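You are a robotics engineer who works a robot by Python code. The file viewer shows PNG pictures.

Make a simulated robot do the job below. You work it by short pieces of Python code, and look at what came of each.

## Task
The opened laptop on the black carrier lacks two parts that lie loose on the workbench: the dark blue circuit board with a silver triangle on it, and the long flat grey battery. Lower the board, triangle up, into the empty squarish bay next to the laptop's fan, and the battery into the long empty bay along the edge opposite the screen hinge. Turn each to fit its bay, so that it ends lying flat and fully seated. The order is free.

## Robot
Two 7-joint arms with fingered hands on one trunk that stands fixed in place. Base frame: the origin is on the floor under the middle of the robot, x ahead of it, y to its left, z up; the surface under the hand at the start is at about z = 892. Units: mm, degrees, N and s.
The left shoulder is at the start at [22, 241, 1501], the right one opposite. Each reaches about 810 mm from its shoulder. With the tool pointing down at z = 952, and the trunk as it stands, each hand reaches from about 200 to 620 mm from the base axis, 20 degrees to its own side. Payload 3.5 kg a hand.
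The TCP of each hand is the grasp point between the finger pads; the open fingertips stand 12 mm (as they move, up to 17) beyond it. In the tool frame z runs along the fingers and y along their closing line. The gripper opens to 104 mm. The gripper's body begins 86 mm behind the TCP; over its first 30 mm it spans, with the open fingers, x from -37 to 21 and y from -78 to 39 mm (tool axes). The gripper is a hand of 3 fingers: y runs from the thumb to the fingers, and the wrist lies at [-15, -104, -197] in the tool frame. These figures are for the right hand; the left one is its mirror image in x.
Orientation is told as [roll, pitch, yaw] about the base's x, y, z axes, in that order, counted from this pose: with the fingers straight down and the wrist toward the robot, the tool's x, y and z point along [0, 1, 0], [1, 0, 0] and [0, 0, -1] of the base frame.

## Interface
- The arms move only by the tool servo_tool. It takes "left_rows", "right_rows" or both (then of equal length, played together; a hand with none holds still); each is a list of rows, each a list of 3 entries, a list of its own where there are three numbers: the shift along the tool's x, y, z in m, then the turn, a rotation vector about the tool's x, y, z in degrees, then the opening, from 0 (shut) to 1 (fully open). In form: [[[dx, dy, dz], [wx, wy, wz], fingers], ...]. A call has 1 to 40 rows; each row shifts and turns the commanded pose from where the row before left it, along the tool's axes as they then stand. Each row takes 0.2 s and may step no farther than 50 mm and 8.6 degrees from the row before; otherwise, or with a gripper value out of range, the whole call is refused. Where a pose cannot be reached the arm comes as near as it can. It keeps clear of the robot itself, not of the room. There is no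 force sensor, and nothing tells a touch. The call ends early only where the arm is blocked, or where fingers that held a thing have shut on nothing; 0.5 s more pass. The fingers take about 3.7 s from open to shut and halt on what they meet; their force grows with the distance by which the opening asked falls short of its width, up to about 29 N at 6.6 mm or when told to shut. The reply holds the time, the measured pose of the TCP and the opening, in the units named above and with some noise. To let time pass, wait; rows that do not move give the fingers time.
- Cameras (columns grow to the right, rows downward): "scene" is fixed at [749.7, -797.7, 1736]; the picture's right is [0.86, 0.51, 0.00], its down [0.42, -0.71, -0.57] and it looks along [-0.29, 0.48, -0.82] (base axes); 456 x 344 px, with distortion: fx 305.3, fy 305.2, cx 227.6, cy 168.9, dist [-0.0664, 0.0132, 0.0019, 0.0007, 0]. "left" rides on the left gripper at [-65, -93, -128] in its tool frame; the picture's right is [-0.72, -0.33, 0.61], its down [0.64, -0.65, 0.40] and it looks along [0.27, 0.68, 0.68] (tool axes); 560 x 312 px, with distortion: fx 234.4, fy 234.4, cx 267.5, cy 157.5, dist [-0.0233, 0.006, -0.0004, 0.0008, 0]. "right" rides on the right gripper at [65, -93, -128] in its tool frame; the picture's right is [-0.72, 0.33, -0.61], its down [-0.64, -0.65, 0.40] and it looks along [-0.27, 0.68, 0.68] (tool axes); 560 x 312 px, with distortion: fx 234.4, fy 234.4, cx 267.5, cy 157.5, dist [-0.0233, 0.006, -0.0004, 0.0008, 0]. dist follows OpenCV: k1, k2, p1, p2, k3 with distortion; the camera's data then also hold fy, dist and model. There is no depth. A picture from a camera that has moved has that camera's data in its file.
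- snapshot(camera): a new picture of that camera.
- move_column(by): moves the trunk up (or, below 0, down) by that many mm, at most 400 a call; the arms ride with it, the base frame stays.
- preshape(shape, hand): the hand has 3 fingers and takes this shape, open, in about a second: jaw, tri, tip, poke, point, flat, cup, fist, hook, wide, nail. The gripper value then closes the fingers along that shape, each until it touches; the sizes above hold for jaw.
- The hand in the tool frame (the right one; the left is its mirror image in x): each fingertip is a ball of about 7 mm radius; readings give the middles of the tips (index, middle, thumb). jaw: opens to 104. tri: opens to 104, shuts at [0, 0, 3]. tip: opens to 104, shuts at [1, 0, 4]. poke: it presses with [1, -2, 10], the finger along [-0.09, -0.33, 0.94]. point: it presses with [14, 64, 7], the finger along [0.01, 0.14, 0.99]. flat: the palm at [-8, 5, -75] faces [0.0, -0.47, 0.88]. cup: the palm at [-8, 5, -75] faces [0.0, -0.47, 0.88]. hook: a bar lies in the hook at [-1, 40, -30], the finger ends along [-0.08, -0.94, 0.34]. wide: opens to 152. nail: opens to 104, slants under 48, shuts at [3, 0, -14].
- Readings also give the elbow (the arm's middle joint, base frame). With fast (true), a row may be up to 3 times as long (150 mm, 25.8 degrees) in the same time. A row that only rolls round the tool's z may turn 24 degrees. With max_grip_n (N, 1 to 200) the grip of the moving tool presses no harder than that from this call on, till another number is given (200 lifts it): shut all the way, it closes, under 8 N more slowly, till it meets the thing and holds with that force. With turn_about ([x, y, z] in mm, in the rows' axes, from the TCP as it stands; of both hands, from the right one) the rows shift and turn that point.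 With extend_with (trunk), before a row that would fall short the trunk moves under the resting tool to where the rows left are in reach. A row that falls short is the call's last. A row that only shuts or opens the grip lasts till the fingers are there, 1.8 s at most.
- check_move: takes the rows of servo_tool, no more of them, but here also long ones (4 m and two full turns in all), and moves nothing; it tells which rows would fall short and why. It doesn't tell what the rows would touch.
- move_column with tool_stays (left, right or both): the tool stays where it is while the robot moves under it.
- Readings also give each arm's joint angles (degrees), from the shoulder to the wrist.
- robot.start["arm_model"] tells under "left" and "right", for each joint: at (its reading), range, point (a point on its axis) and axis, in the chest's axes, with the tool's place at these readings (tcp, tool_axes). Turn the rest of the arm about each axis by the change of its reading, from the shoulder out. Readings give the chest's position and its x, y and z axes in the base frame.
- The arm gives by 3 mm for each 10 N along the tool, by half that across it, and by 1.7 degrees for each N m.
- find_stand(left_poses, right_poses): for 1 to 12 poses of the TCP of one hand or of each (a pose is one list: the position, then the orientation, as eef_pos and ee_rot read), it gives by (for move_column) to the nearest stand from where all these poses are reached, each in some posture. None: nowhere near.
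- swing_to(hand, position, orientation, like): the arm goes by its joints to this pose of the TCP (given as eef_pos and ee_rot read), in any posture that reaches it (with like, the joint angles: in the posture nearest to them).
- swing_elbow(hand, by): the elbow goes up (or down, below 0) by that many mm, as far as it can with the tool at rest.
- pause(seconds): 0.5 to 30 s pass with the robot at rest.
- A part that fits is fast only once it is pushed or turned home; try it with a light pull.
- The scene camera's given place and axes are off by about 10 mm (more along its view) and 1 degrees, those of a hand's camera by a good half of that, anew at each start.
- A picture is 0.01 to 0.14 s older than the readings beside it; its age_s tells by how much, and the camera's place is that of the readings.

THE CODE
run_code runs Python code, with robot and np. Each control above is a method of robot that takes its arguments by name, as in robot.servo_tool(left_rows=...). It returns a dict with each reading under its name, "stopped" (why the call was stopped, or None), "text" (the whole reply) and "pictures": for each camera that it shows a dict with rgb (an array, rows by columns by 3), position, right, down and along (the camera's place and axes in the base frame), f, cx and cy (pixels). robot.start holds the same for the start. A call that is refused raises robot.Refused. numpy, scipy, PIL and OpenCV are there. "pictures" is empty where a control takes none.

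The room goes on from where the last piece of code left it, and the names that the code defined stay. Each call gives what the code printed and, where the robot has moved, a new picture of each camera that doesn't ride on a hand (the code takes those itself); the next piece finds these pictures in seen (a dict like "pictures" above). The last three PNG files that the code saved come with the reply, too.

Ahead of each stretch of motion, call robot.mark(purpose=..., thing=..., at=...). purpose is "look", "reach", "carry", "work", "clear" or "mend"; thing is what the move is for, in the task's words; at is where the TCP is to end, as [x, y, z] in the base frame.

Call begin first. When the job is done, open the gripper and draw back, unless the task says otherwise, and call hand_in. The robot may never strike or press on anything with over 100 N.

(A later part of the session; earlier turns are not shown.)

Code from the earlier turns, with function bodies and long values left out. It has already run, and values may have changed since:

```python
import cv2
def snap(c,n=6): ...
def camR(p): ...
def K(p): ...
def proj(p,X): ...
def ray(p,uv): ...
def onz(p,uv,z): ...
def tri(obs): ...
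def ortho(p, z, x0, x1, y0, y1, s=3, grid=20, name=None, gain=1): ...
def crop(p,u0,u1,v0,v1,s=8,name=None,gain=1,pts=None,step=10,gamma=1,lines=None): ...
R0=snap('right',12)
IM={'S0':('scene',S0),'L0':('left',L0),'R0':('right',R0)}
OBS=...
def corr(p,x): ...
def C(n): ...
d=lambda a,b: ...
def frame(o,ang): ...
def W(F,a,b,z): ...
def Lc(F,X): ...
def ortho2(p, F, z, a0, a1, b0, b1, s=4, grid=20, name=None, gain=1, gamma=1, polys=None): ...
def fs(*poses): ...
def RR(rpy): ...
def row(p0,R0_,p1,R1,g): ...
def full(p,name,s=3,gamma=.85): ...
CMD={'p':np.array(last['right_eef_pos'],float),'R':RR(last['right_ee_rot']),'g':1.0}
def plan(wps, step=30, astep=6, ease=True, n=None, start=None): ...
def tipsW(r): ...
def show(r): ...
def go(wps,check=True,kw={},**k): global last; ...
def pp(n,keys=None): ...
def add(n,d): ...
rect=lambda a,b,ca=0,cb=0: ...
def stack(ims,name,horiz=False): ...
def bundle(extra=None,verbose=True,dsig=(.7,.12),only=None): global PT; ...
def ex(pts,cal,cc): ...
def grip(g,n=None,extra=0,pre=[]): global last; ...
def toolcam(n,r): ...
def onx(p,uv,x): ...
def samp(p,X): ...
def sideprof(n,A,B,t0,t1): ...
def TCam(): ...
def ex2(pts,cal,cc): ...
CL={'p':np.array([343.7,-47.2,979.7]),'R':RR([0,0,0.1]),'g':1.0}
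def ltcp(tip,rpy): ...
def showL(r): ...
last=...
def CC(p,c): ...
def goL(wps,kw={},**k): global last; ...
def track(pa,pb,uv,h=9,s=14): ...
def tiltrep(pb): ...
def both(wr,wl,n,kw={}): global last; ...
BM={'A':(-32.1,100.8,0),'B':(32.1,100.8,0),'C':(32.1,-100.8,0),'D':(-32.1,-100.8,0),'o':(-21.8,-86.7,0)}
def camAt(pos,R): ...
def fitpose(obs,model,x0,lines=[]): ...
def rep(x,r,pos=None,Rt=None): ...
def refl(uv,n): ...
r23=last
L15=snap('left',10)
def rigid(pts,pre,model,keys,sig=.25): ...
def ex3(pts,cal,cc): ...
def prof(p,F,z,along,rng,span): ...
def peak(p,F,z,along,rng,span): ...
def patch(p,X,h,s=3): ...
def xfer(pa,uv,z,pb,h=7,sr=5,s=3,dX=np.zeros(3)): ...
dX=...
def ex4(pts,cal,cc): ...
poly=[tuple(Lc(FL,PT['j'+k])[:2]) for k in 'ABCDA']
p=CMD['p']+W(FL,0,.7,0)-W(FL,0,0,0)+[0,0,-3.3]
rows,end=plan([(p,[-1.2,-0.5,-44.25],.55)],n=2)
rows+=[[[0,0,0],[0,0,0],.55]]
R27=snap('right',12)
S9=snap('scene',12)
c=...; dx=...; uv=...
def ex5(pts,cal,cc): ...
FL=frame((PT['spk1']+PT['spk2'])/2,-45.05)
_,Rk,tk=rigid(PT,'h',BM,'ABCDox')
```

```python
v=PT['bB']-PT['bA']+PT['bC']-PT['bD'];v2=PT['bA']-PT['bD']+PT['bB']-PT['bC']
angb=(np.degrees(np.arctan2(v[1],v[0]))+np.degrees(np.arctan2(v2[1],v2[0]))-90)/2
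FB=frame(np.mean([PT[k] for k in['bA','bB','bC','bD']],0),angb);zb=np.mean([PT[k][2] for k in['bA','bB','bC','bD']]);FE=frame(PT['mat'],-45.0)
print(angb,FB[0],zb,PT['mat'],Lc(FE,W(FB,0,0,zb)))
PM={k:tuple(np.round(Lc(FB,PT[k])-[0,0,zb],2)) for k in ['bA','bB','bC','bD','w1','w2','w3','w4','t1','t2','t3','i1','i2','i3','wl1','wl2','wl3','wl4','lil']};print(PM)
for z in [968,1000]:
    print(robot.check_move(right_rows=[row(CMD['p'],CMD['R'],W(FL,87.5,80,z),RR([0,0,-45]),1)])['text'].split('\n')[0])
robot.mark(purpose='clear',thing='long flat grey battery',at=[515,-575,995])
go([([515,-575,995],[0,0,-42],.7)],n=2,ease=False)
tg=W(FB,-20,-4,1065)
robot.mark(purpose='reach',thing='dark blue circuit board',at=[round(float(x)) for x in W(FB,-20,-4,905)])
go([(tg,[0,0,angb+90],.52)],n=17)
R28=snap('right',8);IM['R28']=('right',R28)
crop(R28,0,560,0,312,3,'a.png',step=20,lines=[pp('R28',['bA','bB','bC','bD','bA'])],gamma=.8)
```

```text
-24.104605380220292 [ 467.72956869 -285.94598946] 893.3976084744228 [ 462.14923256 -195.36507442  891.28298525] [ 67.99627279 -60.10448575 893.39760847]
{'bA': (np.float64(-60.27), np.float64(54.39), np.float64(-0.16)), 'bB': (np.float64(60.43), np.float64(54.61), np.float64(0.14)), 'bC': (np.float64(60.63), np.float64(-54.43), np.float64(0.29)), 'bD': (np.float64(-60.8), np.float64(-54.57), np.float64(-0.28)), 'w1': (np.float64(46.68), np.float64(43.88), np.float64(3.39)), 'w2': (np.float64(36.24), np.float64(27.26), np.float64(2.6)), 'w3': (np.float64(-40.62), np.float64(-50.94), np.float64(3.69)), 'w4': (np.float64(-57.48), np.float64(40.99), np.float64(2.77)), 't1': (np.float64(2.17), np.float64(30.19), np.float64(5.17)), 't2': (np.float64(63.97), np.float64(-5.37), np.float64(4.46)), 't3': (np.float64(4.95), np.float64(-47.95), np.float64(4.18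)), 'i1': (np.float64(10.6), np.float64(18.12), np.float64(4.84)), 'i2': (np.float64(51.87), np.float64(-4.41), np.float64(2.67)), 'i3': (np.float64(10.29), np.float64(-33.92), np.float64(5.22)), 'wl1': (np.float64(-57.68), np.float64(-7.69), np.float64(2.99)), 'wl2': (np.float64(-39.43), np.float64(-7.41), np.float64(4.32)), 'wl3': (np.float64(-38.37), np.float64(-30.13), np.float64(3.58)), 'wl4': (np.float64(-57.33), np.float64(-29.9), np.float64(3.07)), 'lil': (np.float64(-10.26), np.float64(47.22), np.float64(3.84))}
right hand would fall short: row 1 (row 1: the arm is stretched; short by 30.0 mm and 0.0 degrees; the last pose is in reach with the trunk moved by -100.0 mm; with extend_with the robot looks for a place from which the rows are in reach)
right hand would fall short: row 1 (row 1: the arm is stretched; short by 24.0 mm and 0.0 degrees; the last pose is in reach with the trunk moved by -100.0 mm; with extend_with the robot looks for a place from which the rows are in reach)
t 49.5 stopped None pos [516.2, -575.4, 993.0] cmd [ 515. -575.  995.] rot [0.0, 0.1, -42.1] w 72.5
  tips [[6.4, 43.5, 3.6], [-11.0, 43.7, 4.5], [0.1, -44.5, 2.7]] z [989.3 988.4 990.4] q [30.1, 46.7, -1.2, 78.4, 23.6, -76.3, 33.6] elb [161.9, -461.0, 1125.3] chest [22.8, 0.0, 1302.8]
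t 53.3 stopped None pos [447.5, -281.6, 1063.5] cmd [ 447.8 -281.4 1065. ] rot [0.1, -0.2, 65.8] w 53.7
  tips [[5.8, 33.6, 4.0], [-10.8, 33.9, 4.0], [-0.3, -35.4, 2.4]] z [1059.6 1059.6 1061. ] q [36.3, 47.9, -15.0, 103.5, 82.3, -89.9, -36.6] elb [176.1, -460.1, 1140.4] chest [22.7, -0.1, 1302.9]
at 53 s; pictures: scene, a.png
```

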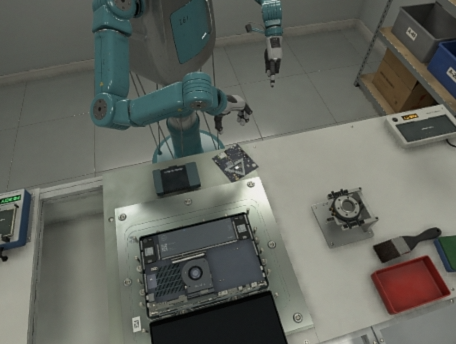

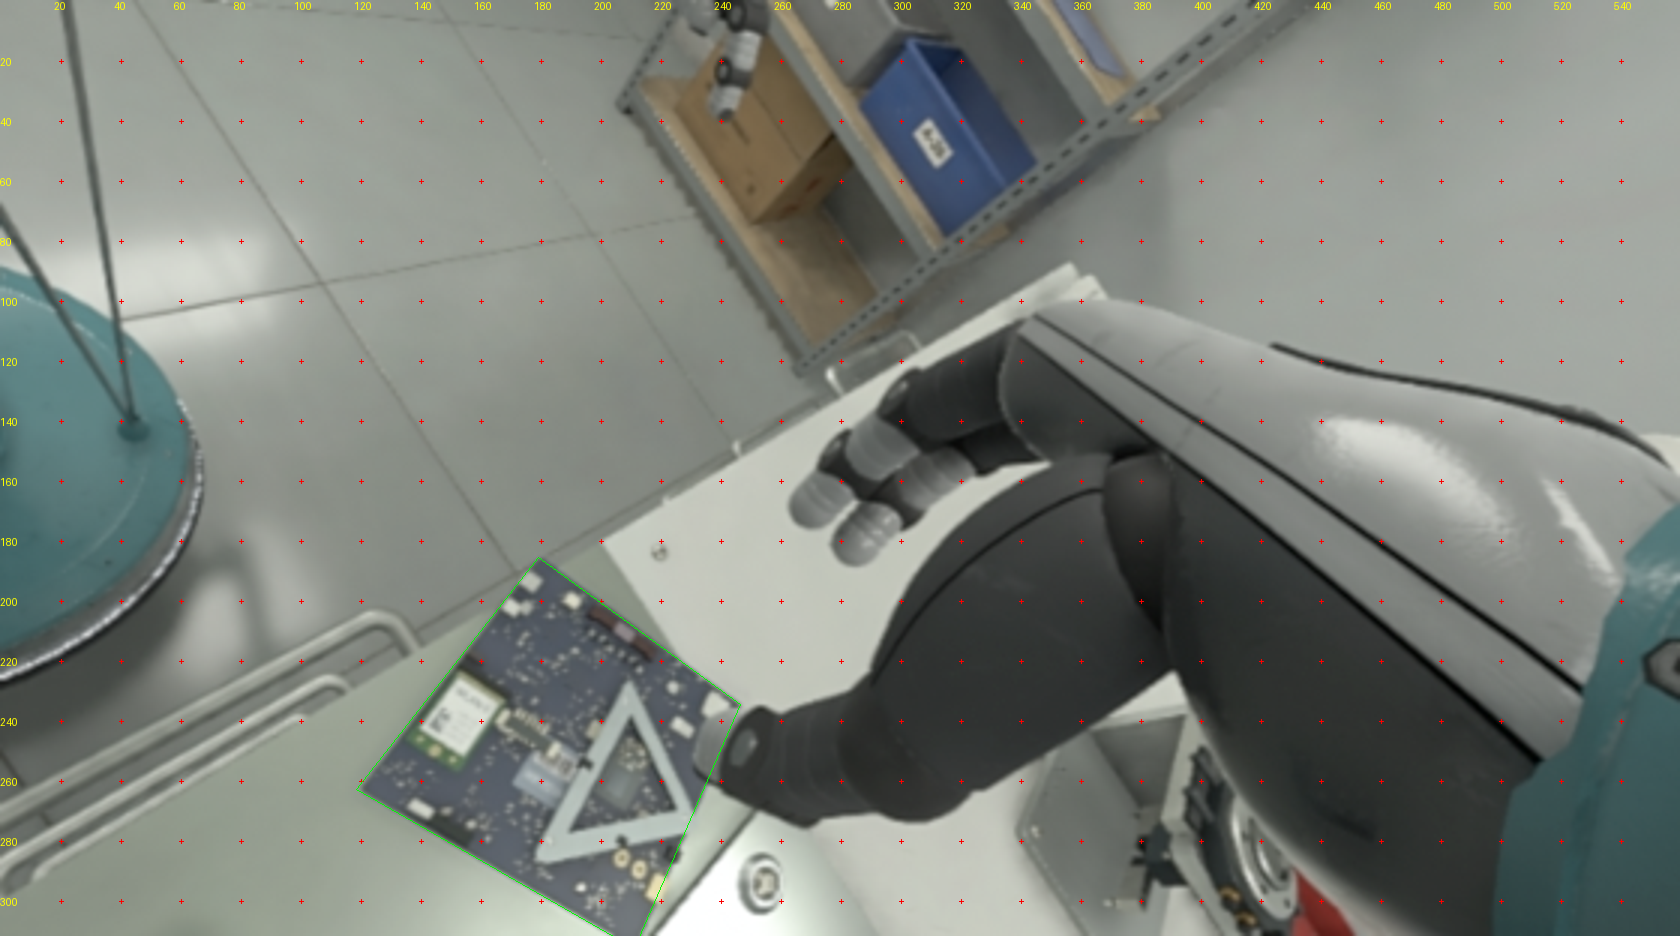

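```python
robot.mark(purpose='reach',thing='dark blue circuit board',at=[448,-281,930])
last=robot.move_column(by=-135);print(last['text'])
CMD.update(p=np.array(last['right_eef_pos'],float),R=RR(last['right_ee_rot']));CL.update(p=np.array(last['left_eef_pos'],float),R=RR(last['left_ee_rot']))
R29=snap('right',10);IM['R29']=('right',R29);r29=last
crop(R29,60,380,60,312,4,'a.png',step=20,lines=[pp('R29',['bA','bB','bC','bD','bA'])],gamma=.8,pts=proj(C('R29'),[[*t[:2],zb] for t in tipsW(last)]))
for z,o in [(960,[0,0,-45]),(1005,[0,0,-45]),(965,[6,0,-45])]:
    print(robot.check_move(right_rows=[row(CMD['p'],CMD['R'],W(FL,87.5,80,z),RR(o),1)])['text'].split('\n')[0])
```

```text
time: 55.4
left_eef_pos: [418.7, 69.7, 849.8]
left_ee_rot: [0.1, -10.0, -50.2]
left_gripper_width: 96.0
left_shape: point
left_fingertips: [[-13.8, 63.0, 0.5], [10.7, -6.4, -58.4], [-18.6, 31.2, -26.9]]
left_joint angles: [34.7, 38.9, -47.0, 128.4, 37.9, -64.0, 13.2]
left_elbow: [201.7, 414.0, 950.4]
right_eef_pos: [446.6, -283.0, 930.0]
right_ee_rot: [0.1, -0.1, 65.8]
right_gripper_width: 53.7
right_shape: jaw
right_fingertips: [[5.8, 33.6, 4.0], [-10.8, 33.9, 4.0], [-0.3, -35.4, 2.4]]
right_joint angles: [36.3, 56.4, -15.0, 112.0, 87.7, -83.6, -33.0]
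right_elbow: [181.2, -488.2, 1025.0]
trunk travel left (down, up): [-261.0, 493.0]
chest position: [57.6, -0.2, 1166.9]
chest axes: [[0.9872, 0.0, -0.1598], [0.0, 1.0, -0.0001], [0.1598, 0.0001, 0.9872]]
every row is in reach
every row is in reach
every row is in reach
at 55 s; pictures: scene, a.png
```

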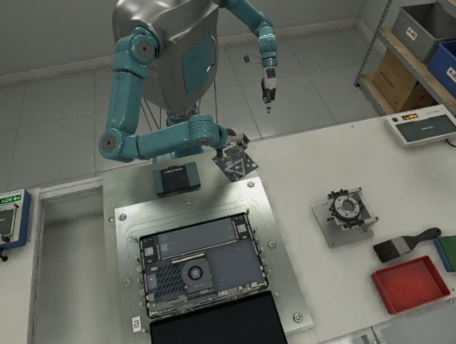

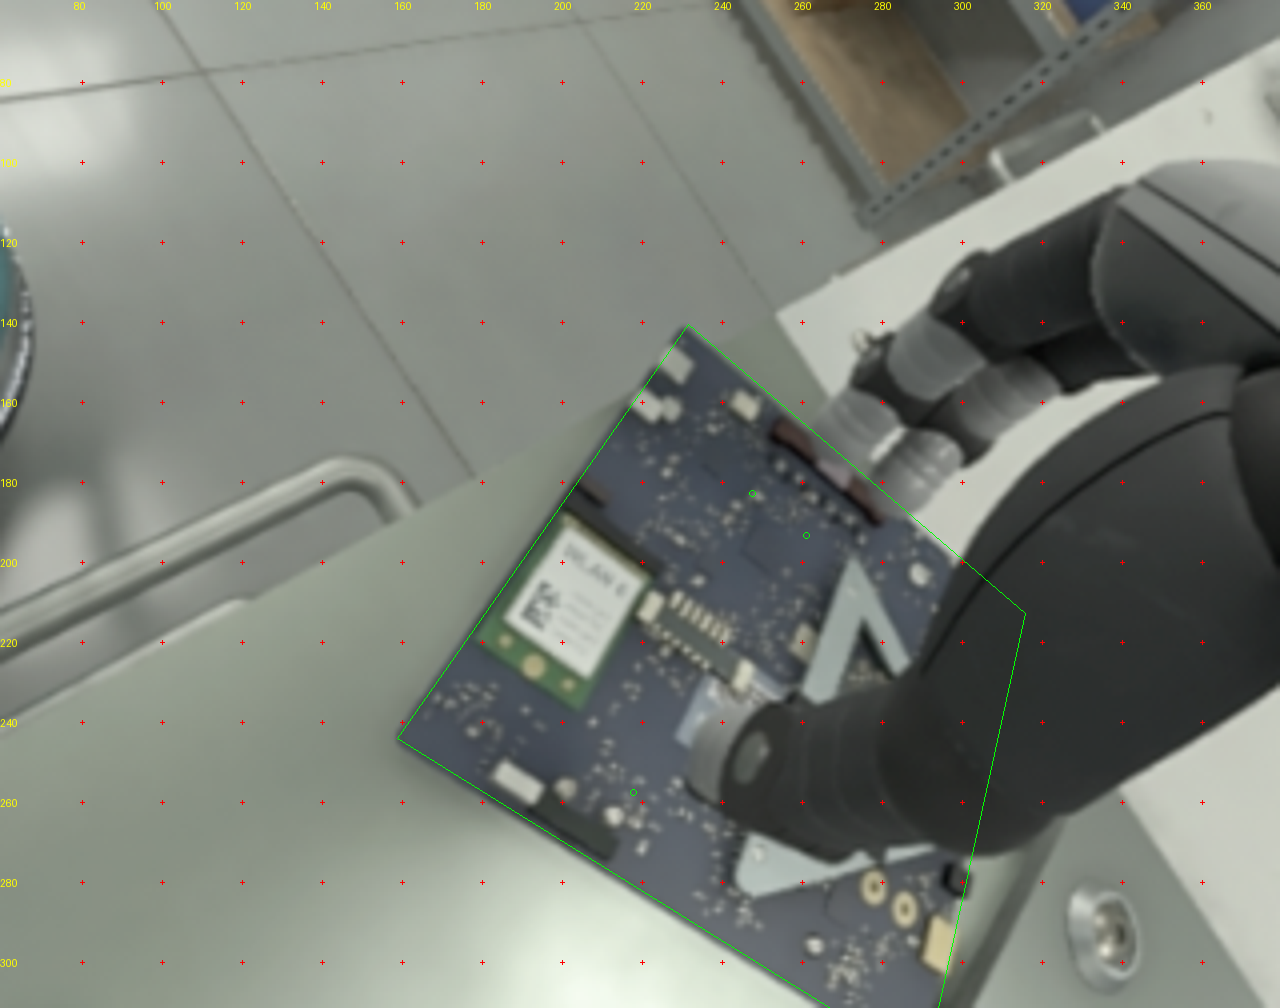

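```python
X,e=tri([(C('R1'),np.array((124,143))),(C('R2'),np.array((126,240))),(C('L1'),np.array((449,118)))]);print(Lc(FE,X),e)
X,e=tri([(C('R1'),np.array((97,144))),(C('R2'),np.array((92,250))),(C('L1'),np.array((451,141))),(C('R29'),np.array((146,176)))]);print(Lc(FE,X),e)
tipC=np.array([-13.8,63,0.5]);oL2=[0,-62,-45]
def ltcp(tip,rpy): return np.array(tip)-RR(rpy)@tipC
wl=[(ltcp(W(FE,-70,-30,876),[0,-52,-46]),[0,-52,-46],1),(ltcp(W(FE,-13,-62,877),oL2),oL2,1)]
lrows,lend=plan(wl+[(ltcp(W(FE,-13,-62,912),oL2),oL2,1)],start=CL);print(len(lrows),wl[-1][0]);print(robot.check_move(left_rows=lrows)['text'])
for pt in [(-65,-93,-128),(0,-52,-60),(0,-78,-100),(15,-104,-197),(-18.6,31,-27)]: print(pt,np.round(Lc(FE,wl[-1][0]+RR(oL2)@np.array(pt))),np.round(Lc(FE,wl[0][0]+RR(wl[0][1])@np.array(pt))))
robot.mark(purpose='reach',thing='dark blue circuit board',at=[round(float(x)) for x in W(FB,-20,-4,905)])
go([(W(FB,-20,-4,905.2),[0,-1,angb+90],.52)],step=8)
R30=snap('right',10);IM['R30']=('right',R30);r30=last
crop(R30,100,380,80,312,4,'a.png',step=20,lines=[pp('R30',['bA','bB','bC','bD','bA'])],gamma=.8)
```

```text
[ -0.92519348 -58.71485221 770.38466641] [array([ 0.3, -0.2]), array([-0.1,  0.4]), array([-0.2,  0.2])]
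[-35.31513519 -62.68853874 770.40859213] [array([-0.1,  0.7]), array([-2.1,  2.7]), array([-0.1, -0. ]), array([3.4, 0.1])]
14 [ 397.64823732 -199.02917289  821.60903743]
every row is in reach
left fingertips at the last pose, as now bent (base frame): [[410.0, -230.0, 912.0], [367.0, -153.0, 878.0], [380.0, -205.0, 897.0]]
(-65, -93, -128) [-200. -113.  800.] [-268.  -78.  832.]
(0, -52, -60) [-120.  -48.  804.] [-188.  -14.  823.]
(0, -78, -100) [-168.  -48.  800.] [-236.  -13.  827.]
(15, -104, -197) [-266.  -33.  822.] [-328.    3.  866.]
(-18.6, 31, -27) [-52. -67. 862.] [-111.  -34.  868.]
t 56.6 stopped None pos [449.2, -281.1, 906.1] cmd [ 447.8 -281.4  905.2] rot [-0.1, -1.3, 65.8] w 53.7
  tips [[5.8, 33.6, 4.0], [-10.8, 33.9, 4.0], [-0.3, -35.4, 2.4]] z [902.9 902.9 902.9] q [32.4, 55.7, -14.9, 111.1, 86.3, -80.1, -35.9] elb [172.9, -485.1, 1014.5] chest [57.8, -0.2, 1166.8]
at 57 s; pictures: scene, a.png
```

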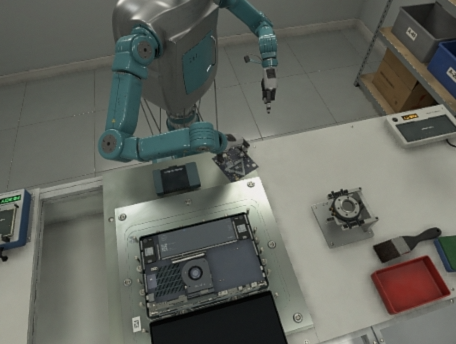

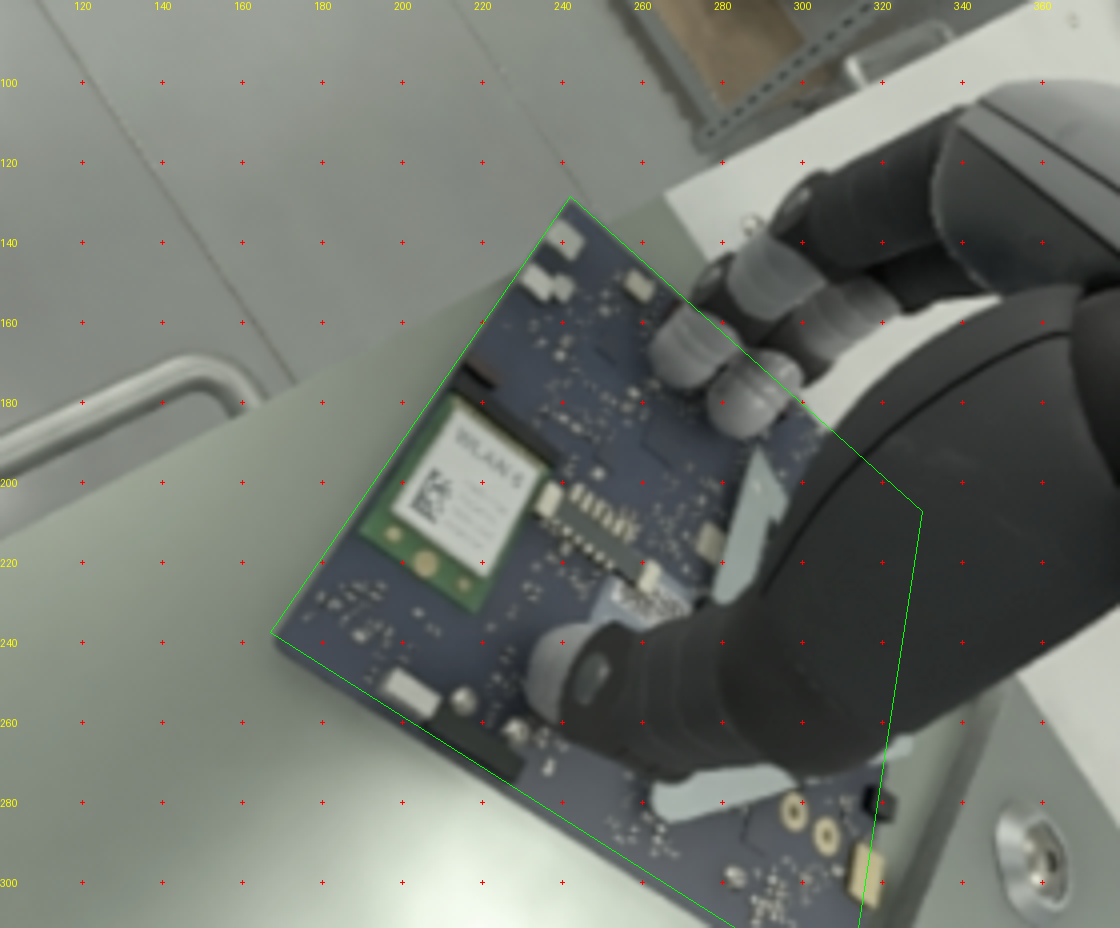

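```python
tg=W(FE,18,-66,903.2)
robot.mark(purpose='work',thing='dark blue circuit board',at=[round(float(x)) for x in tg])
a,st=plan([(CMD['p']+[0,0,-2],CMD['R'],.52)],n=2);b,st=plan([(tg,[0,-1,45],.52)],n=12,start=st)
lrows,lend=plan(wl,start=CL,n=14)
c=robot.check_move(right_rows=a+b,left_rows=lrows)['text'];print(c)
if 'every row is in reach' in c:
    last=robot.servo_tool(right_rows=a+b,left_rows=lrows);CMD.update(st);CL.update(lend);show(last);showL(last)
R31=snap('right',10);IM['R31']=('right',R31);r31=last;L16=snap('left',8)
crop(R31,80,380,80,312,4,'a.png',step=20,gamma=.8);full(L16,'b.png')
```

```text
every row is in reach
left fingertips at the last pose, as now bent (base frame): [[410.0, -229.0, 877.0], [368.0, -153.0, 843.0], [380.0, -205.0, 862.0]]
right fingertips at the last pose, as now bent (base frame): [[449.0, -225.0, 900.0], [462.0, -237.0, 900.0], [405.0, -278.0, 899.0]]
t 60.9 stopped None pos [431.2, -254.0, 906.4] cmd [ 428.2 -254.8  903.2] rot [-0.2, -0.8, 45.1] w 54.1
  tips [[5.8, 33.6, 4.0], [-11.6, 34.9, 4.5], [-0.3, -35.4, 2.4]] z [902.8 902.4 903.5] q [24.3, 57.2, -12.7, 126.9, 69.3, -74.2, -4.8] elb [148.1, -492.6, 1008.0] chest [58.1, -0.1, 1166.5]
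  left [398.5, -198.3, 822.4] [ 397.6 -199.   821.6] [-0.1, -62.1, -45.1] tips [[409.8, -229.2, 877.9], [367.6, -152.0, 844.1], [378.9, -204.9, 862.6]] [27.9, 4.1, -79.3, 83.9, -96.4, -34.9, 114.8]
at 61 s; pictures: scene, a.png, b.png
```

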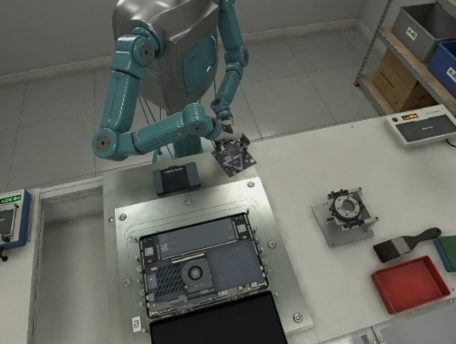

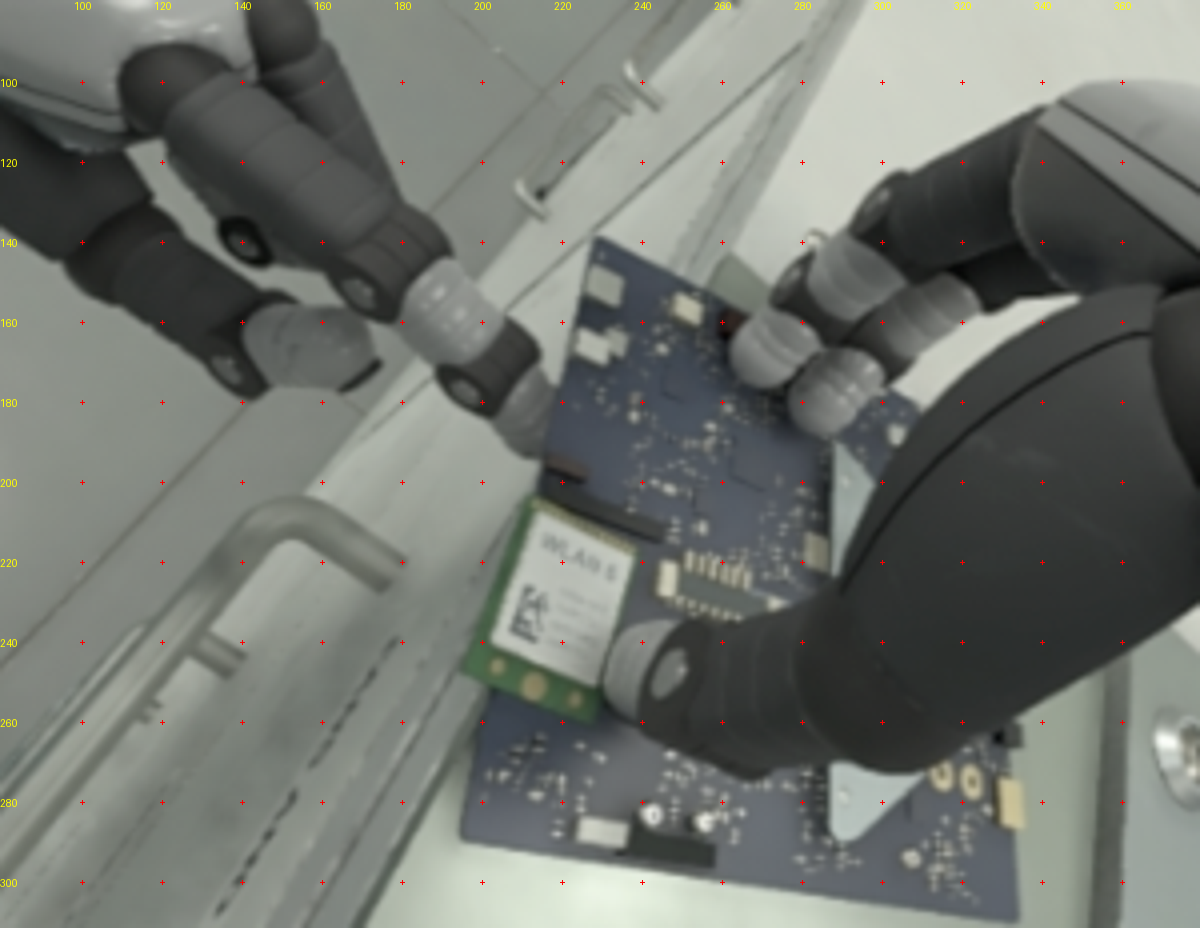

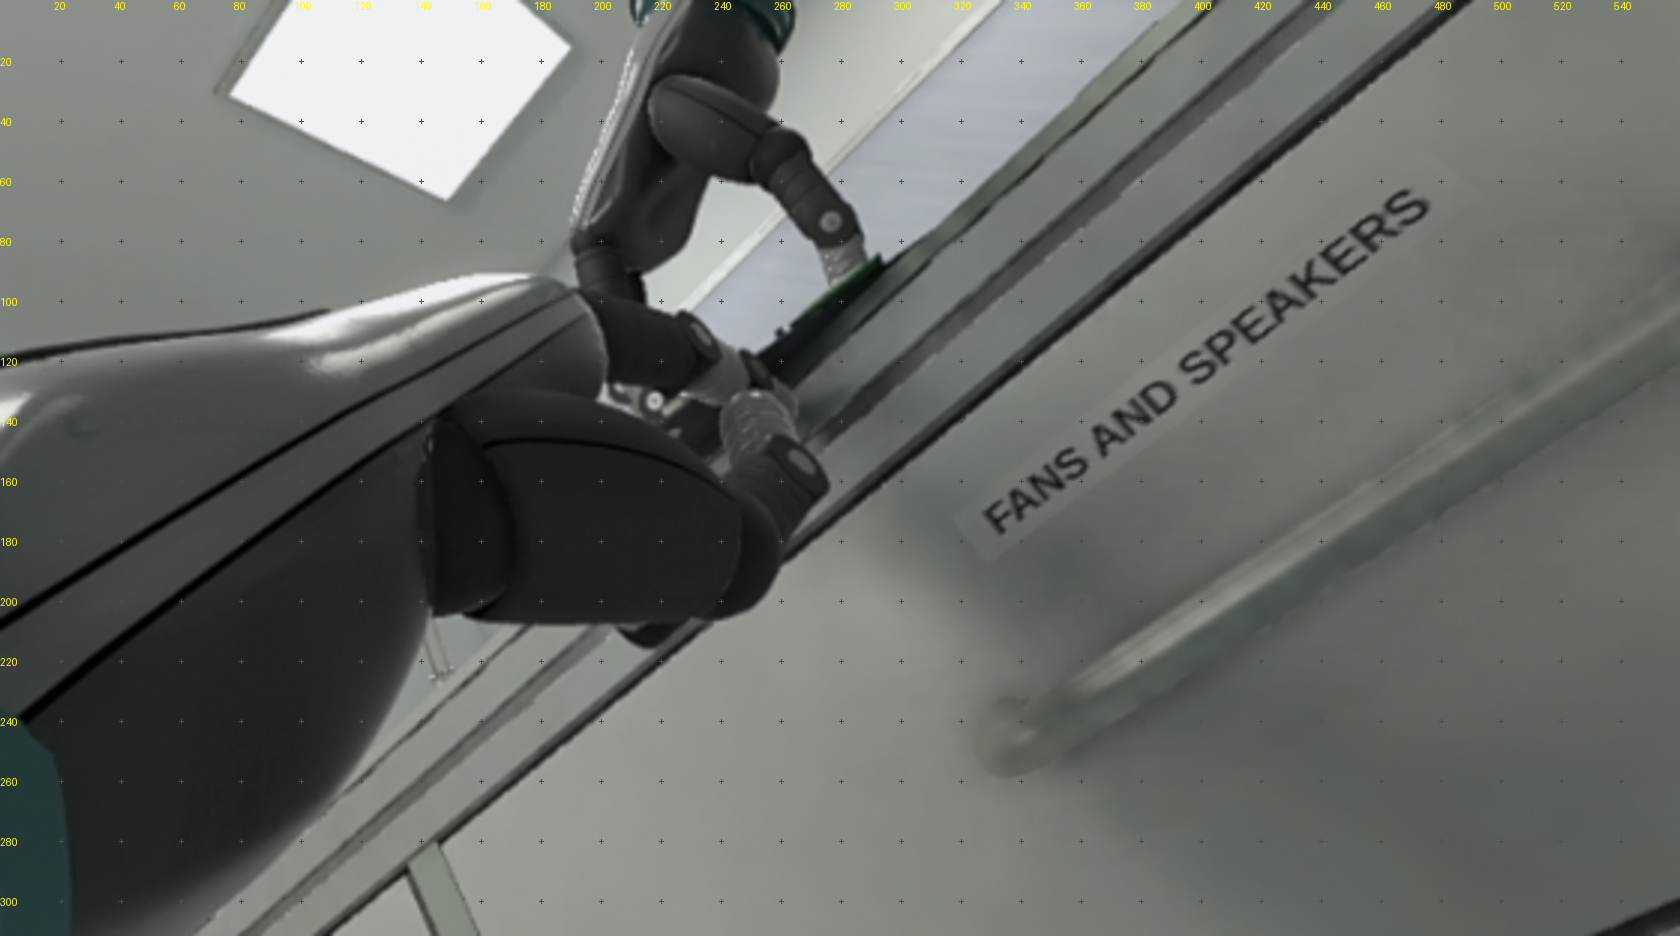

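```python
PM.update({'bA':(-60.55,54.5,0),'bB':(60.55,54.5,0),'bC':(60.55,-54.5,0),'bD':(-60.55,-54.5,0)})
S10=snap('scene',10)
q=onz(C('R31'),[(228.3,137.6),(334.8,310.2),(193.8,289.6)],zb);m=onz(C('R31'),(261.2,142.5),891.3)[0];print(q,m,PT['mat'])
off=PT['mat']-m;off[2]=0;q+=off
c_=(q[0]+q[1])/2;v=q[1]-q[2];an=np.degrees(np.arctan2(v[1],v[0]));FB2=frame(c_,an)
print(an,Lc(FE,c_),np.linalg.norm(q[0]-q[2]),np.linalg.norm(v),[np.round(Lc(FE,W(FB2,*PM[k])),1) for k in ['bA','bB','bC','bD']])
print('left tip',Lc(FB2,[409.8,-229.2,877.9]),Lc(FE,[409.8,-229.2,877.9]),'tips',[np.round(Lc(FB2,t),1) for t in tipsW(last)])
stack([ortho2(p_,FE,zb,-50,160,-170,40,4,10,gain=1.3,polys=[[tuple(Lc(FE,W(FB2,*PM[k]))[:2]) for k in ['bA','bB','bC','bD','bA']]]) for p_ in [CC(S10,'scene'),C('R31')]],'a.png',True)
crop(L16,185,320,60,170,9,'b.png',gamma=.55)
```

```text
[[ 423.08590428 -194.02477991  893.39760847]
 [ 481.96788581 -346.24878531  893.39760847]
 [ 373.42476405 -291.1215319   893.39760847]] [ 459.94442571 -195.85018525  891.3       ] [ 462.14923256 -195.36507442  891.28298525]
-26.92526053536442 [ 47.28357051 -57.77354298 893.39760847] 109.05965383991305 121.73998253915262 [array([-27.2, -24.7,   0. ]), array([87.9, 12.8,  0. ]), array([121.8, -90.8,   0. ]), array([   6.6, -128.4,    0. ])]
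left tip [-58.37865755  15.72030305 877.9       ] [-13.09159201 -60.94140265 877.9       ] tips [array([-23.2,  37.1, 902.8]), array([ -6.2,  33. , 902.4]), array([-38.7, -30.4, 903.5])]
at 61 s; pictures: a.png, b.png
```

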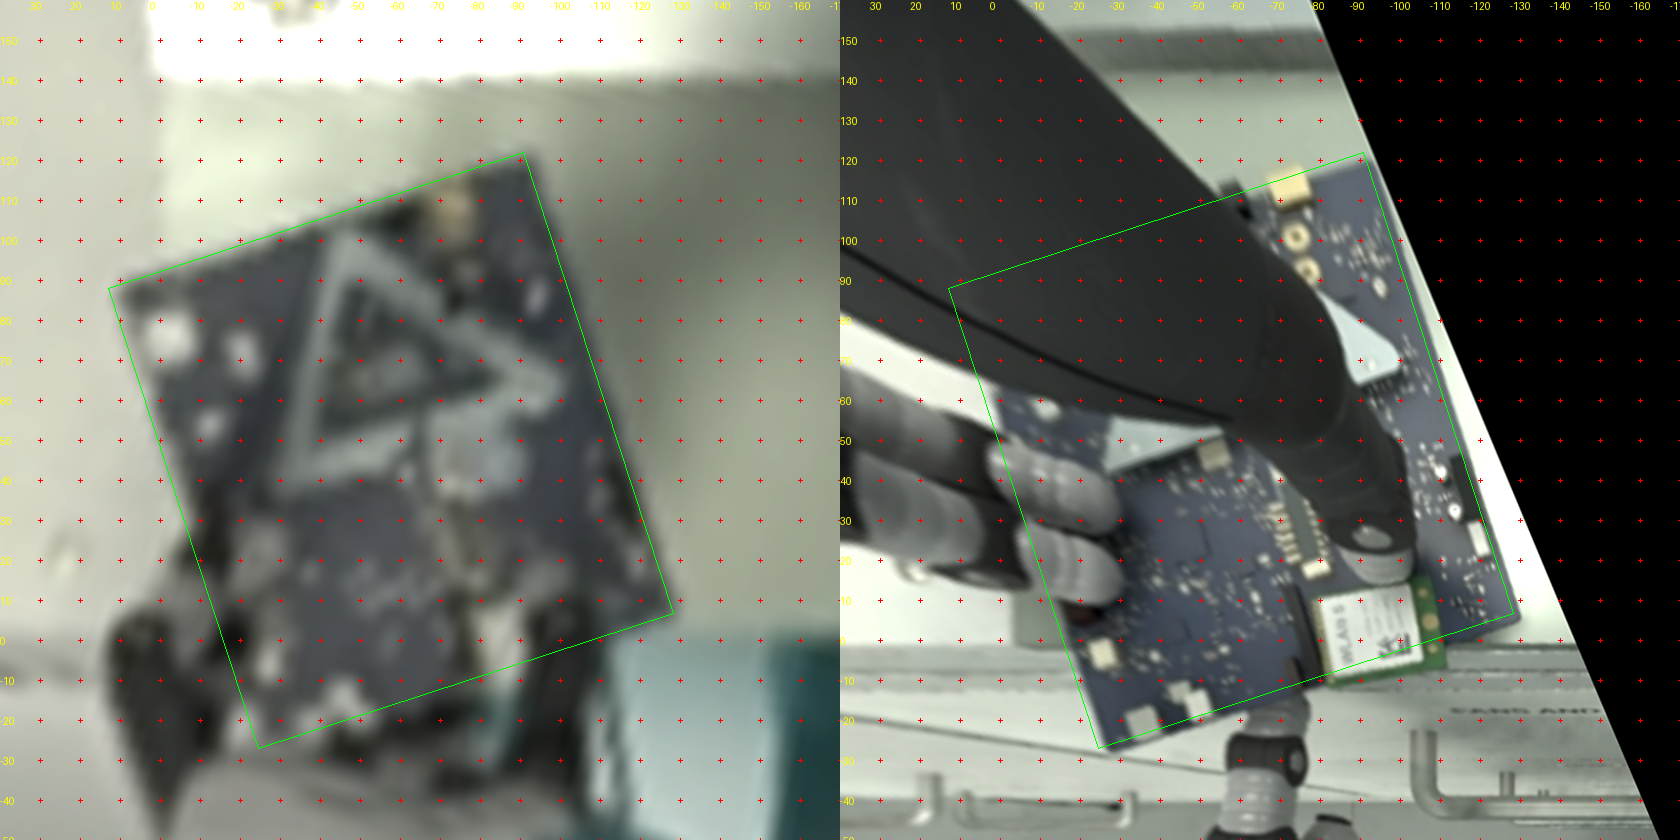

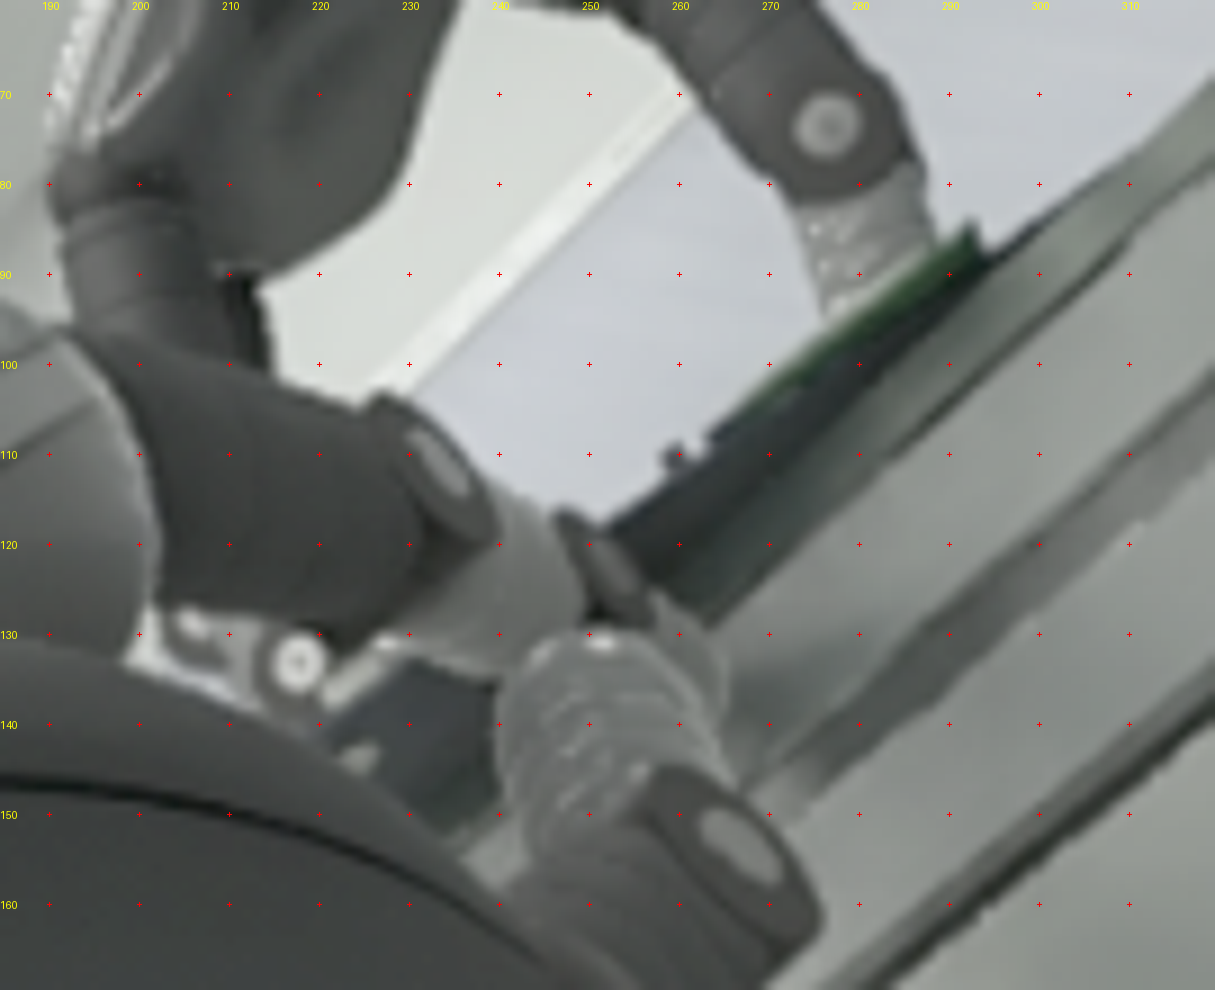

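```python
yb=an+90
robot.mark(purpose='reach',thing='dark blue circuit board',at=[round(float(x)) for x in W(FB2,2,0,903)])
go([(CMD['p']+[2,-1,12],[0,-1,47],.6),(W(FB2,2,0,922),[0,0,yb],.75)],n=5)
last=robot.preshape(shape='wide',hand='right');CMD['g']=1.0;show(last)
R32=snap('right',6);r32=last
go([(W(FB2,2,0,909),[0,0,yb],.79)],n=6)
R33=snap('right',10);r33=last;L17=snap('left',10)
crop(R33,80,380,80,312,4,'a.png',step=20,gamma=.8,pts=proj(TCam(),last['right_fingertips']));crop(L17,170,330,20,170,8,'b.png',gamma=.6,pts=proj(CC(L17,'left'),tipsW(last)))
```

```text
t 62.5 stopped None pos [457.7, -269.1, 921.6] cmd [ 456.5 -270.6  922. ] rot [-0.1, -0.1, 63.3] w 76.8
  tips [[6.0, 45.7, 4.3], [-11.5, 46.0, 3.7], [-0.2, -47.5, 3.0]] z [917.4 918.  918.5] q [37.5, 54.3, -17.7, 112.1, 83.7, -81.9, -29.6] elb [185.2, -482.7, 1013.4] chest [58.0, -0.2, 1167.1]
t 63.4 stopped None pos [457.5, -269.2, 921.6] cmd [ 456.5 -270.6  922. ] rot [-0.2, -0.1, 63.2] w 147.6
  tips [[6.1, 81.7, -13.5], [-11.2, 82.2, -11.4], [-1.3, -82.0, -13.3]] z [935.2 933.2 934.8] q [37.4, 54.4, -17.6, 112.2, 83.6, -81.9, -29.5] elb [186.5, -479.1, 1013.2] chest [57.9, -0.2, 1167.2]
t 65.1 stopped None pos [457.8, -269.0, 907.9] cmd [ 456.5 -270.6  909. ] rot [-0.2, -0.1, 63.2] w 124.7
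  tips [[6.3, 65.8, -2.0], [-11.2, 67.2, -1.8], [0.2, -69.3, -4.6]] z [910.  909.9 912.4] q [35.8, 54.2, -17.9, 111.7, 82.8, -80.5, -30.7] elb [181.1, -482.0, 1014.0] chest [57.9, -0.2, 1167.2]
at 65 s; pictures: scene, a.png, b.png
```

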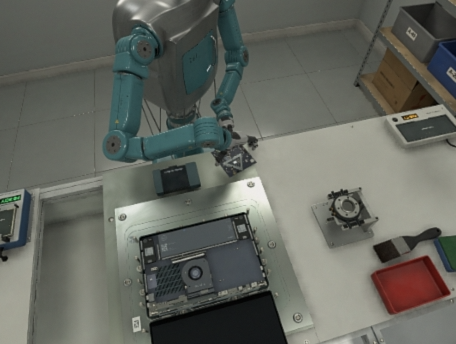

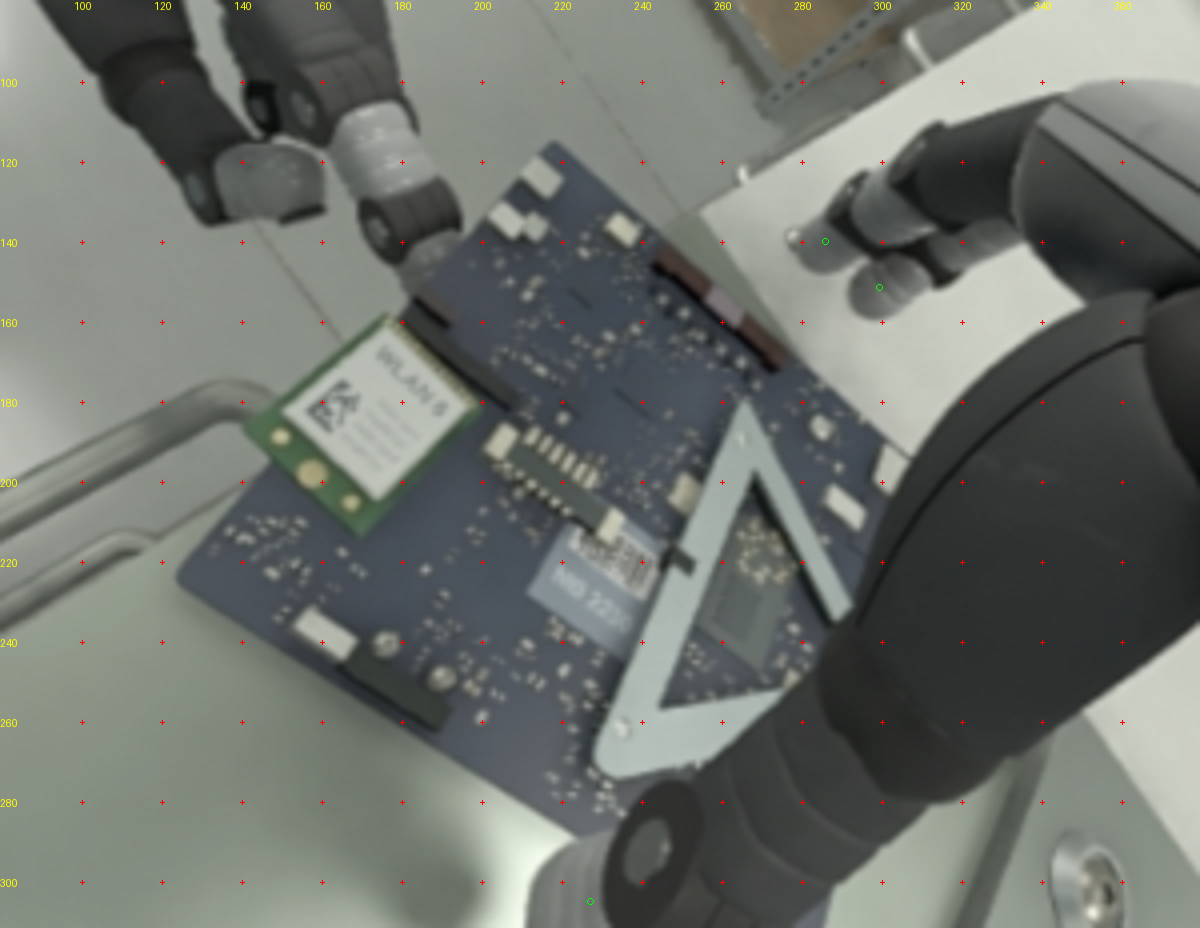

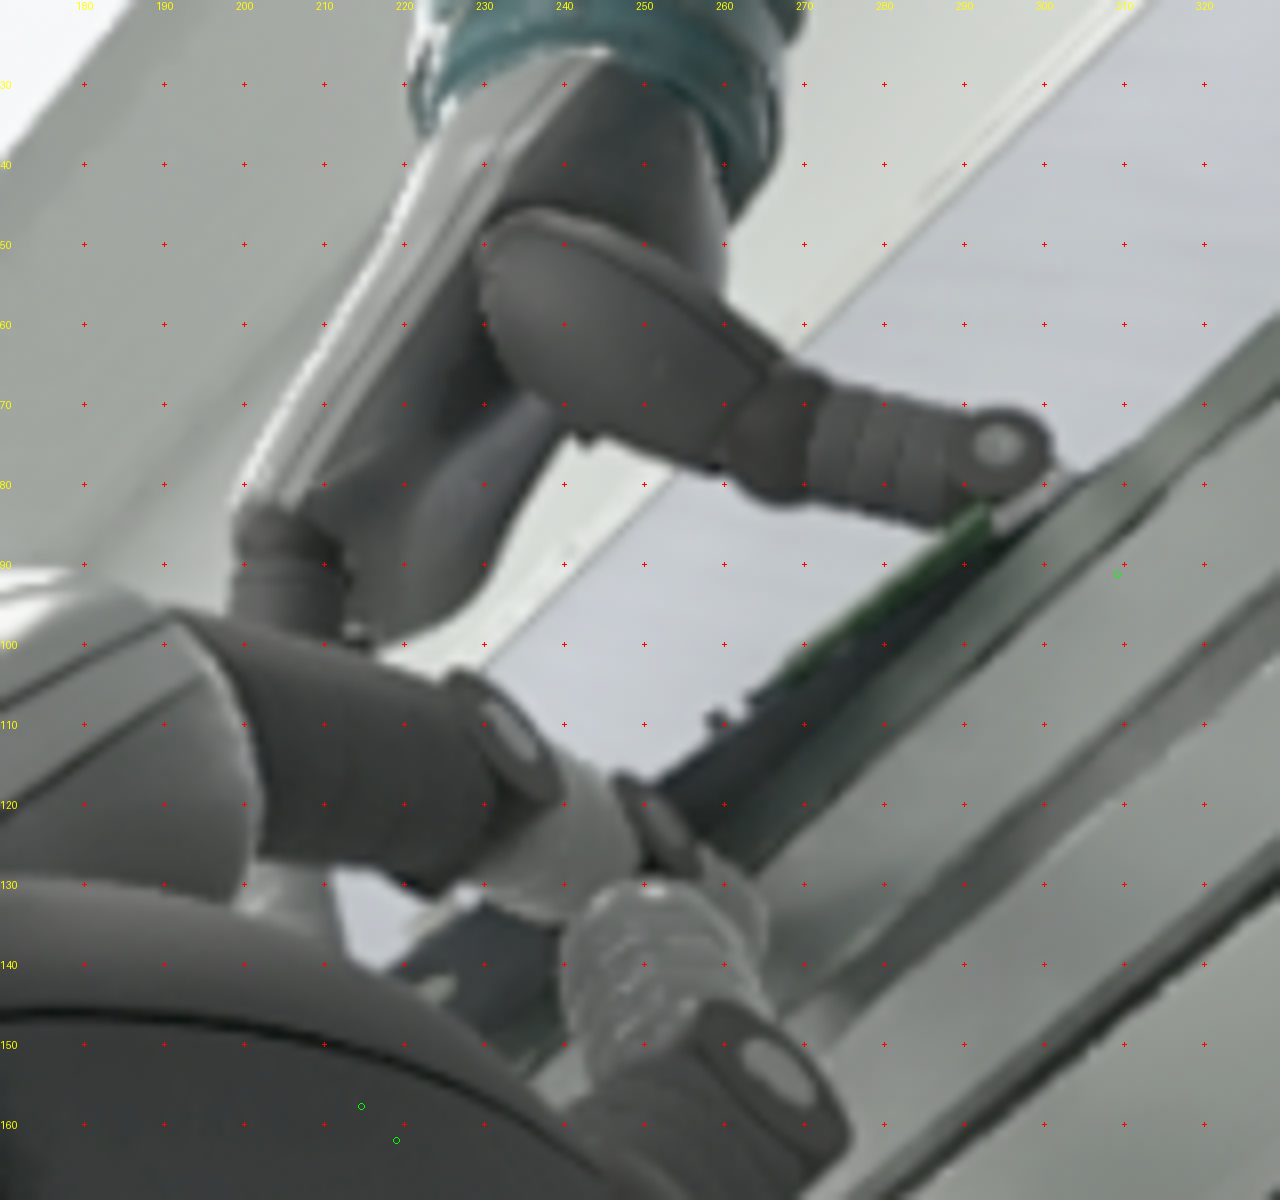

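```python
TC=TCam()
X,e=tri([(CC(R33,'right'),np.array((240.8,292))),(CC(L17,'left'),np.array((294.4,75)))]);print('thumb disc',(X-np.array(r33['right_eef_pos']))@RR(r33['right_ee_rot']),e)
for nm,uv,tip in [('125',(240.8,292),r33['right_fingertips'][2]),('104',(238.5,265.5),robot.start['right_fingertips'][2]),('60',(246,251.5),r23['right_fingertips'][2])]:
    for xx in (9,10.5):
        q=onx(TC,[uv],xx)[0];dv=np.array(tip)-q;print(nm,np.round(q,1),'len',round(np.hypot(dv[1],dv[2]),1),'out slant',round(np.degrees(np.arctan2(-dv[1],dv[2])),1))
stack([crop(p_,265,335,100,175,8,gamma=.7,pts=proj(TC,r_['right_fingertips'])) for p_,r_ in [(R0,robot.start),(R33,r33),(R32,r32)]],'a.png',True)
```

```text
thumb disc [  7.25152142 -66.64650765 -29.4936817 ] [array([ 0.5, -0.7]), array([ 0.3, -0.1])]
125 [  9.  -67.  -28.3] len 23.8 out slant 5.5
125 [ 10.5 -67.7 -30.9] len 26.4 out slant 3.4
104 [  9.  -53.9 -16.4] len 19.7 out slant 16.1
104 [ 10.5 -54.9 -19.3] len 22.3 out slant 11.4
60 [  9.  -46.3 -18.2] len 22.1 out slant -17.9
60 [ 10.5 -47.5 -21. ] len 25.3 out slant -18.6
at 65 s; pictures: a.png
```

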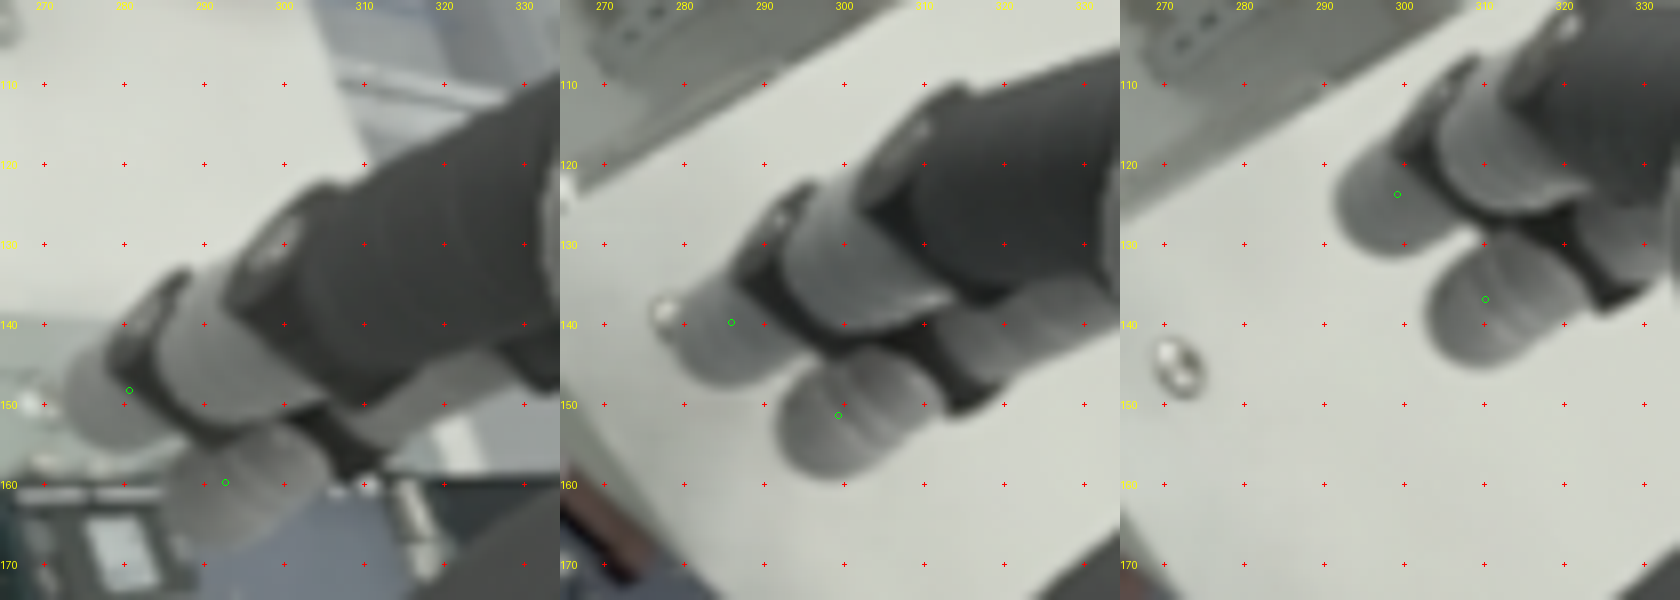

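```python
errL=np.array([409.8,-229.2,877.9])-W(FE,-13,-62,877)
robot.mark(purpose='work',thing='dark blue circuit board',at=[round(float(x)) for x in ltcp(W(FB2,-51,21,906.5),oL2)])
both([(W(FB2,2.5,-1,902),[0,-1,yb],.76)],[(ltcp(W(FB2,-53.5,21,882)-.5*errL,oL2),oL2,1),(ltcp(W(FB2,-51,21,906.5)-.5*errL,oL2),oL2,1)],8)
R34=snap('right',10);r34=last;L18=snap('left',10);S11=snap('scene',12)
crop(R34,80,380,60,312,4,'a.png',step=10,gamma=.8,pts=proj(TCam(),last['right_fingertips']));crop(L18,170,350,50,200,7,'b.png',gamma=.6,pts=proj(CC(L18,'left'),tipsW(last)))
crop(S11,195,270,120,185,14,'c.png',gamma=.8)
```

```text
t 67.2 stopped None pos [458.5, -270.4, 902.0] cmd [ 456.5 -271.7  902. ] rot [0.3, -0.9, 63.2] w 118.7
  tips [[5.4, 64.9, -1.1], [-10.6, 65.8, 0.8], [-0.3, -64.9, -2.3]] z [904.1 902.2 903.3] q [34.4, 54.1, -17.4, 110.9, 83.2, -79.2, -32.1] elb [179.9, -479.0, 1007.7] chest [58.0, -0.2, 1167.2]
  left [407.7, -196.0, 850.3] [ 407.  -197.3  850.7] [-0.1, -61.9, -45.0] tips [[419.2, -227.0, 905.6], [376.8, -149.8, 872.2], [388.2, -202.7, 890.5]] [27.4, 4.9, -75.4, 90.0, -89.1, -30.8, 105.6]
at 67 s; pictures: scene, a.png, b.png, c.png
```

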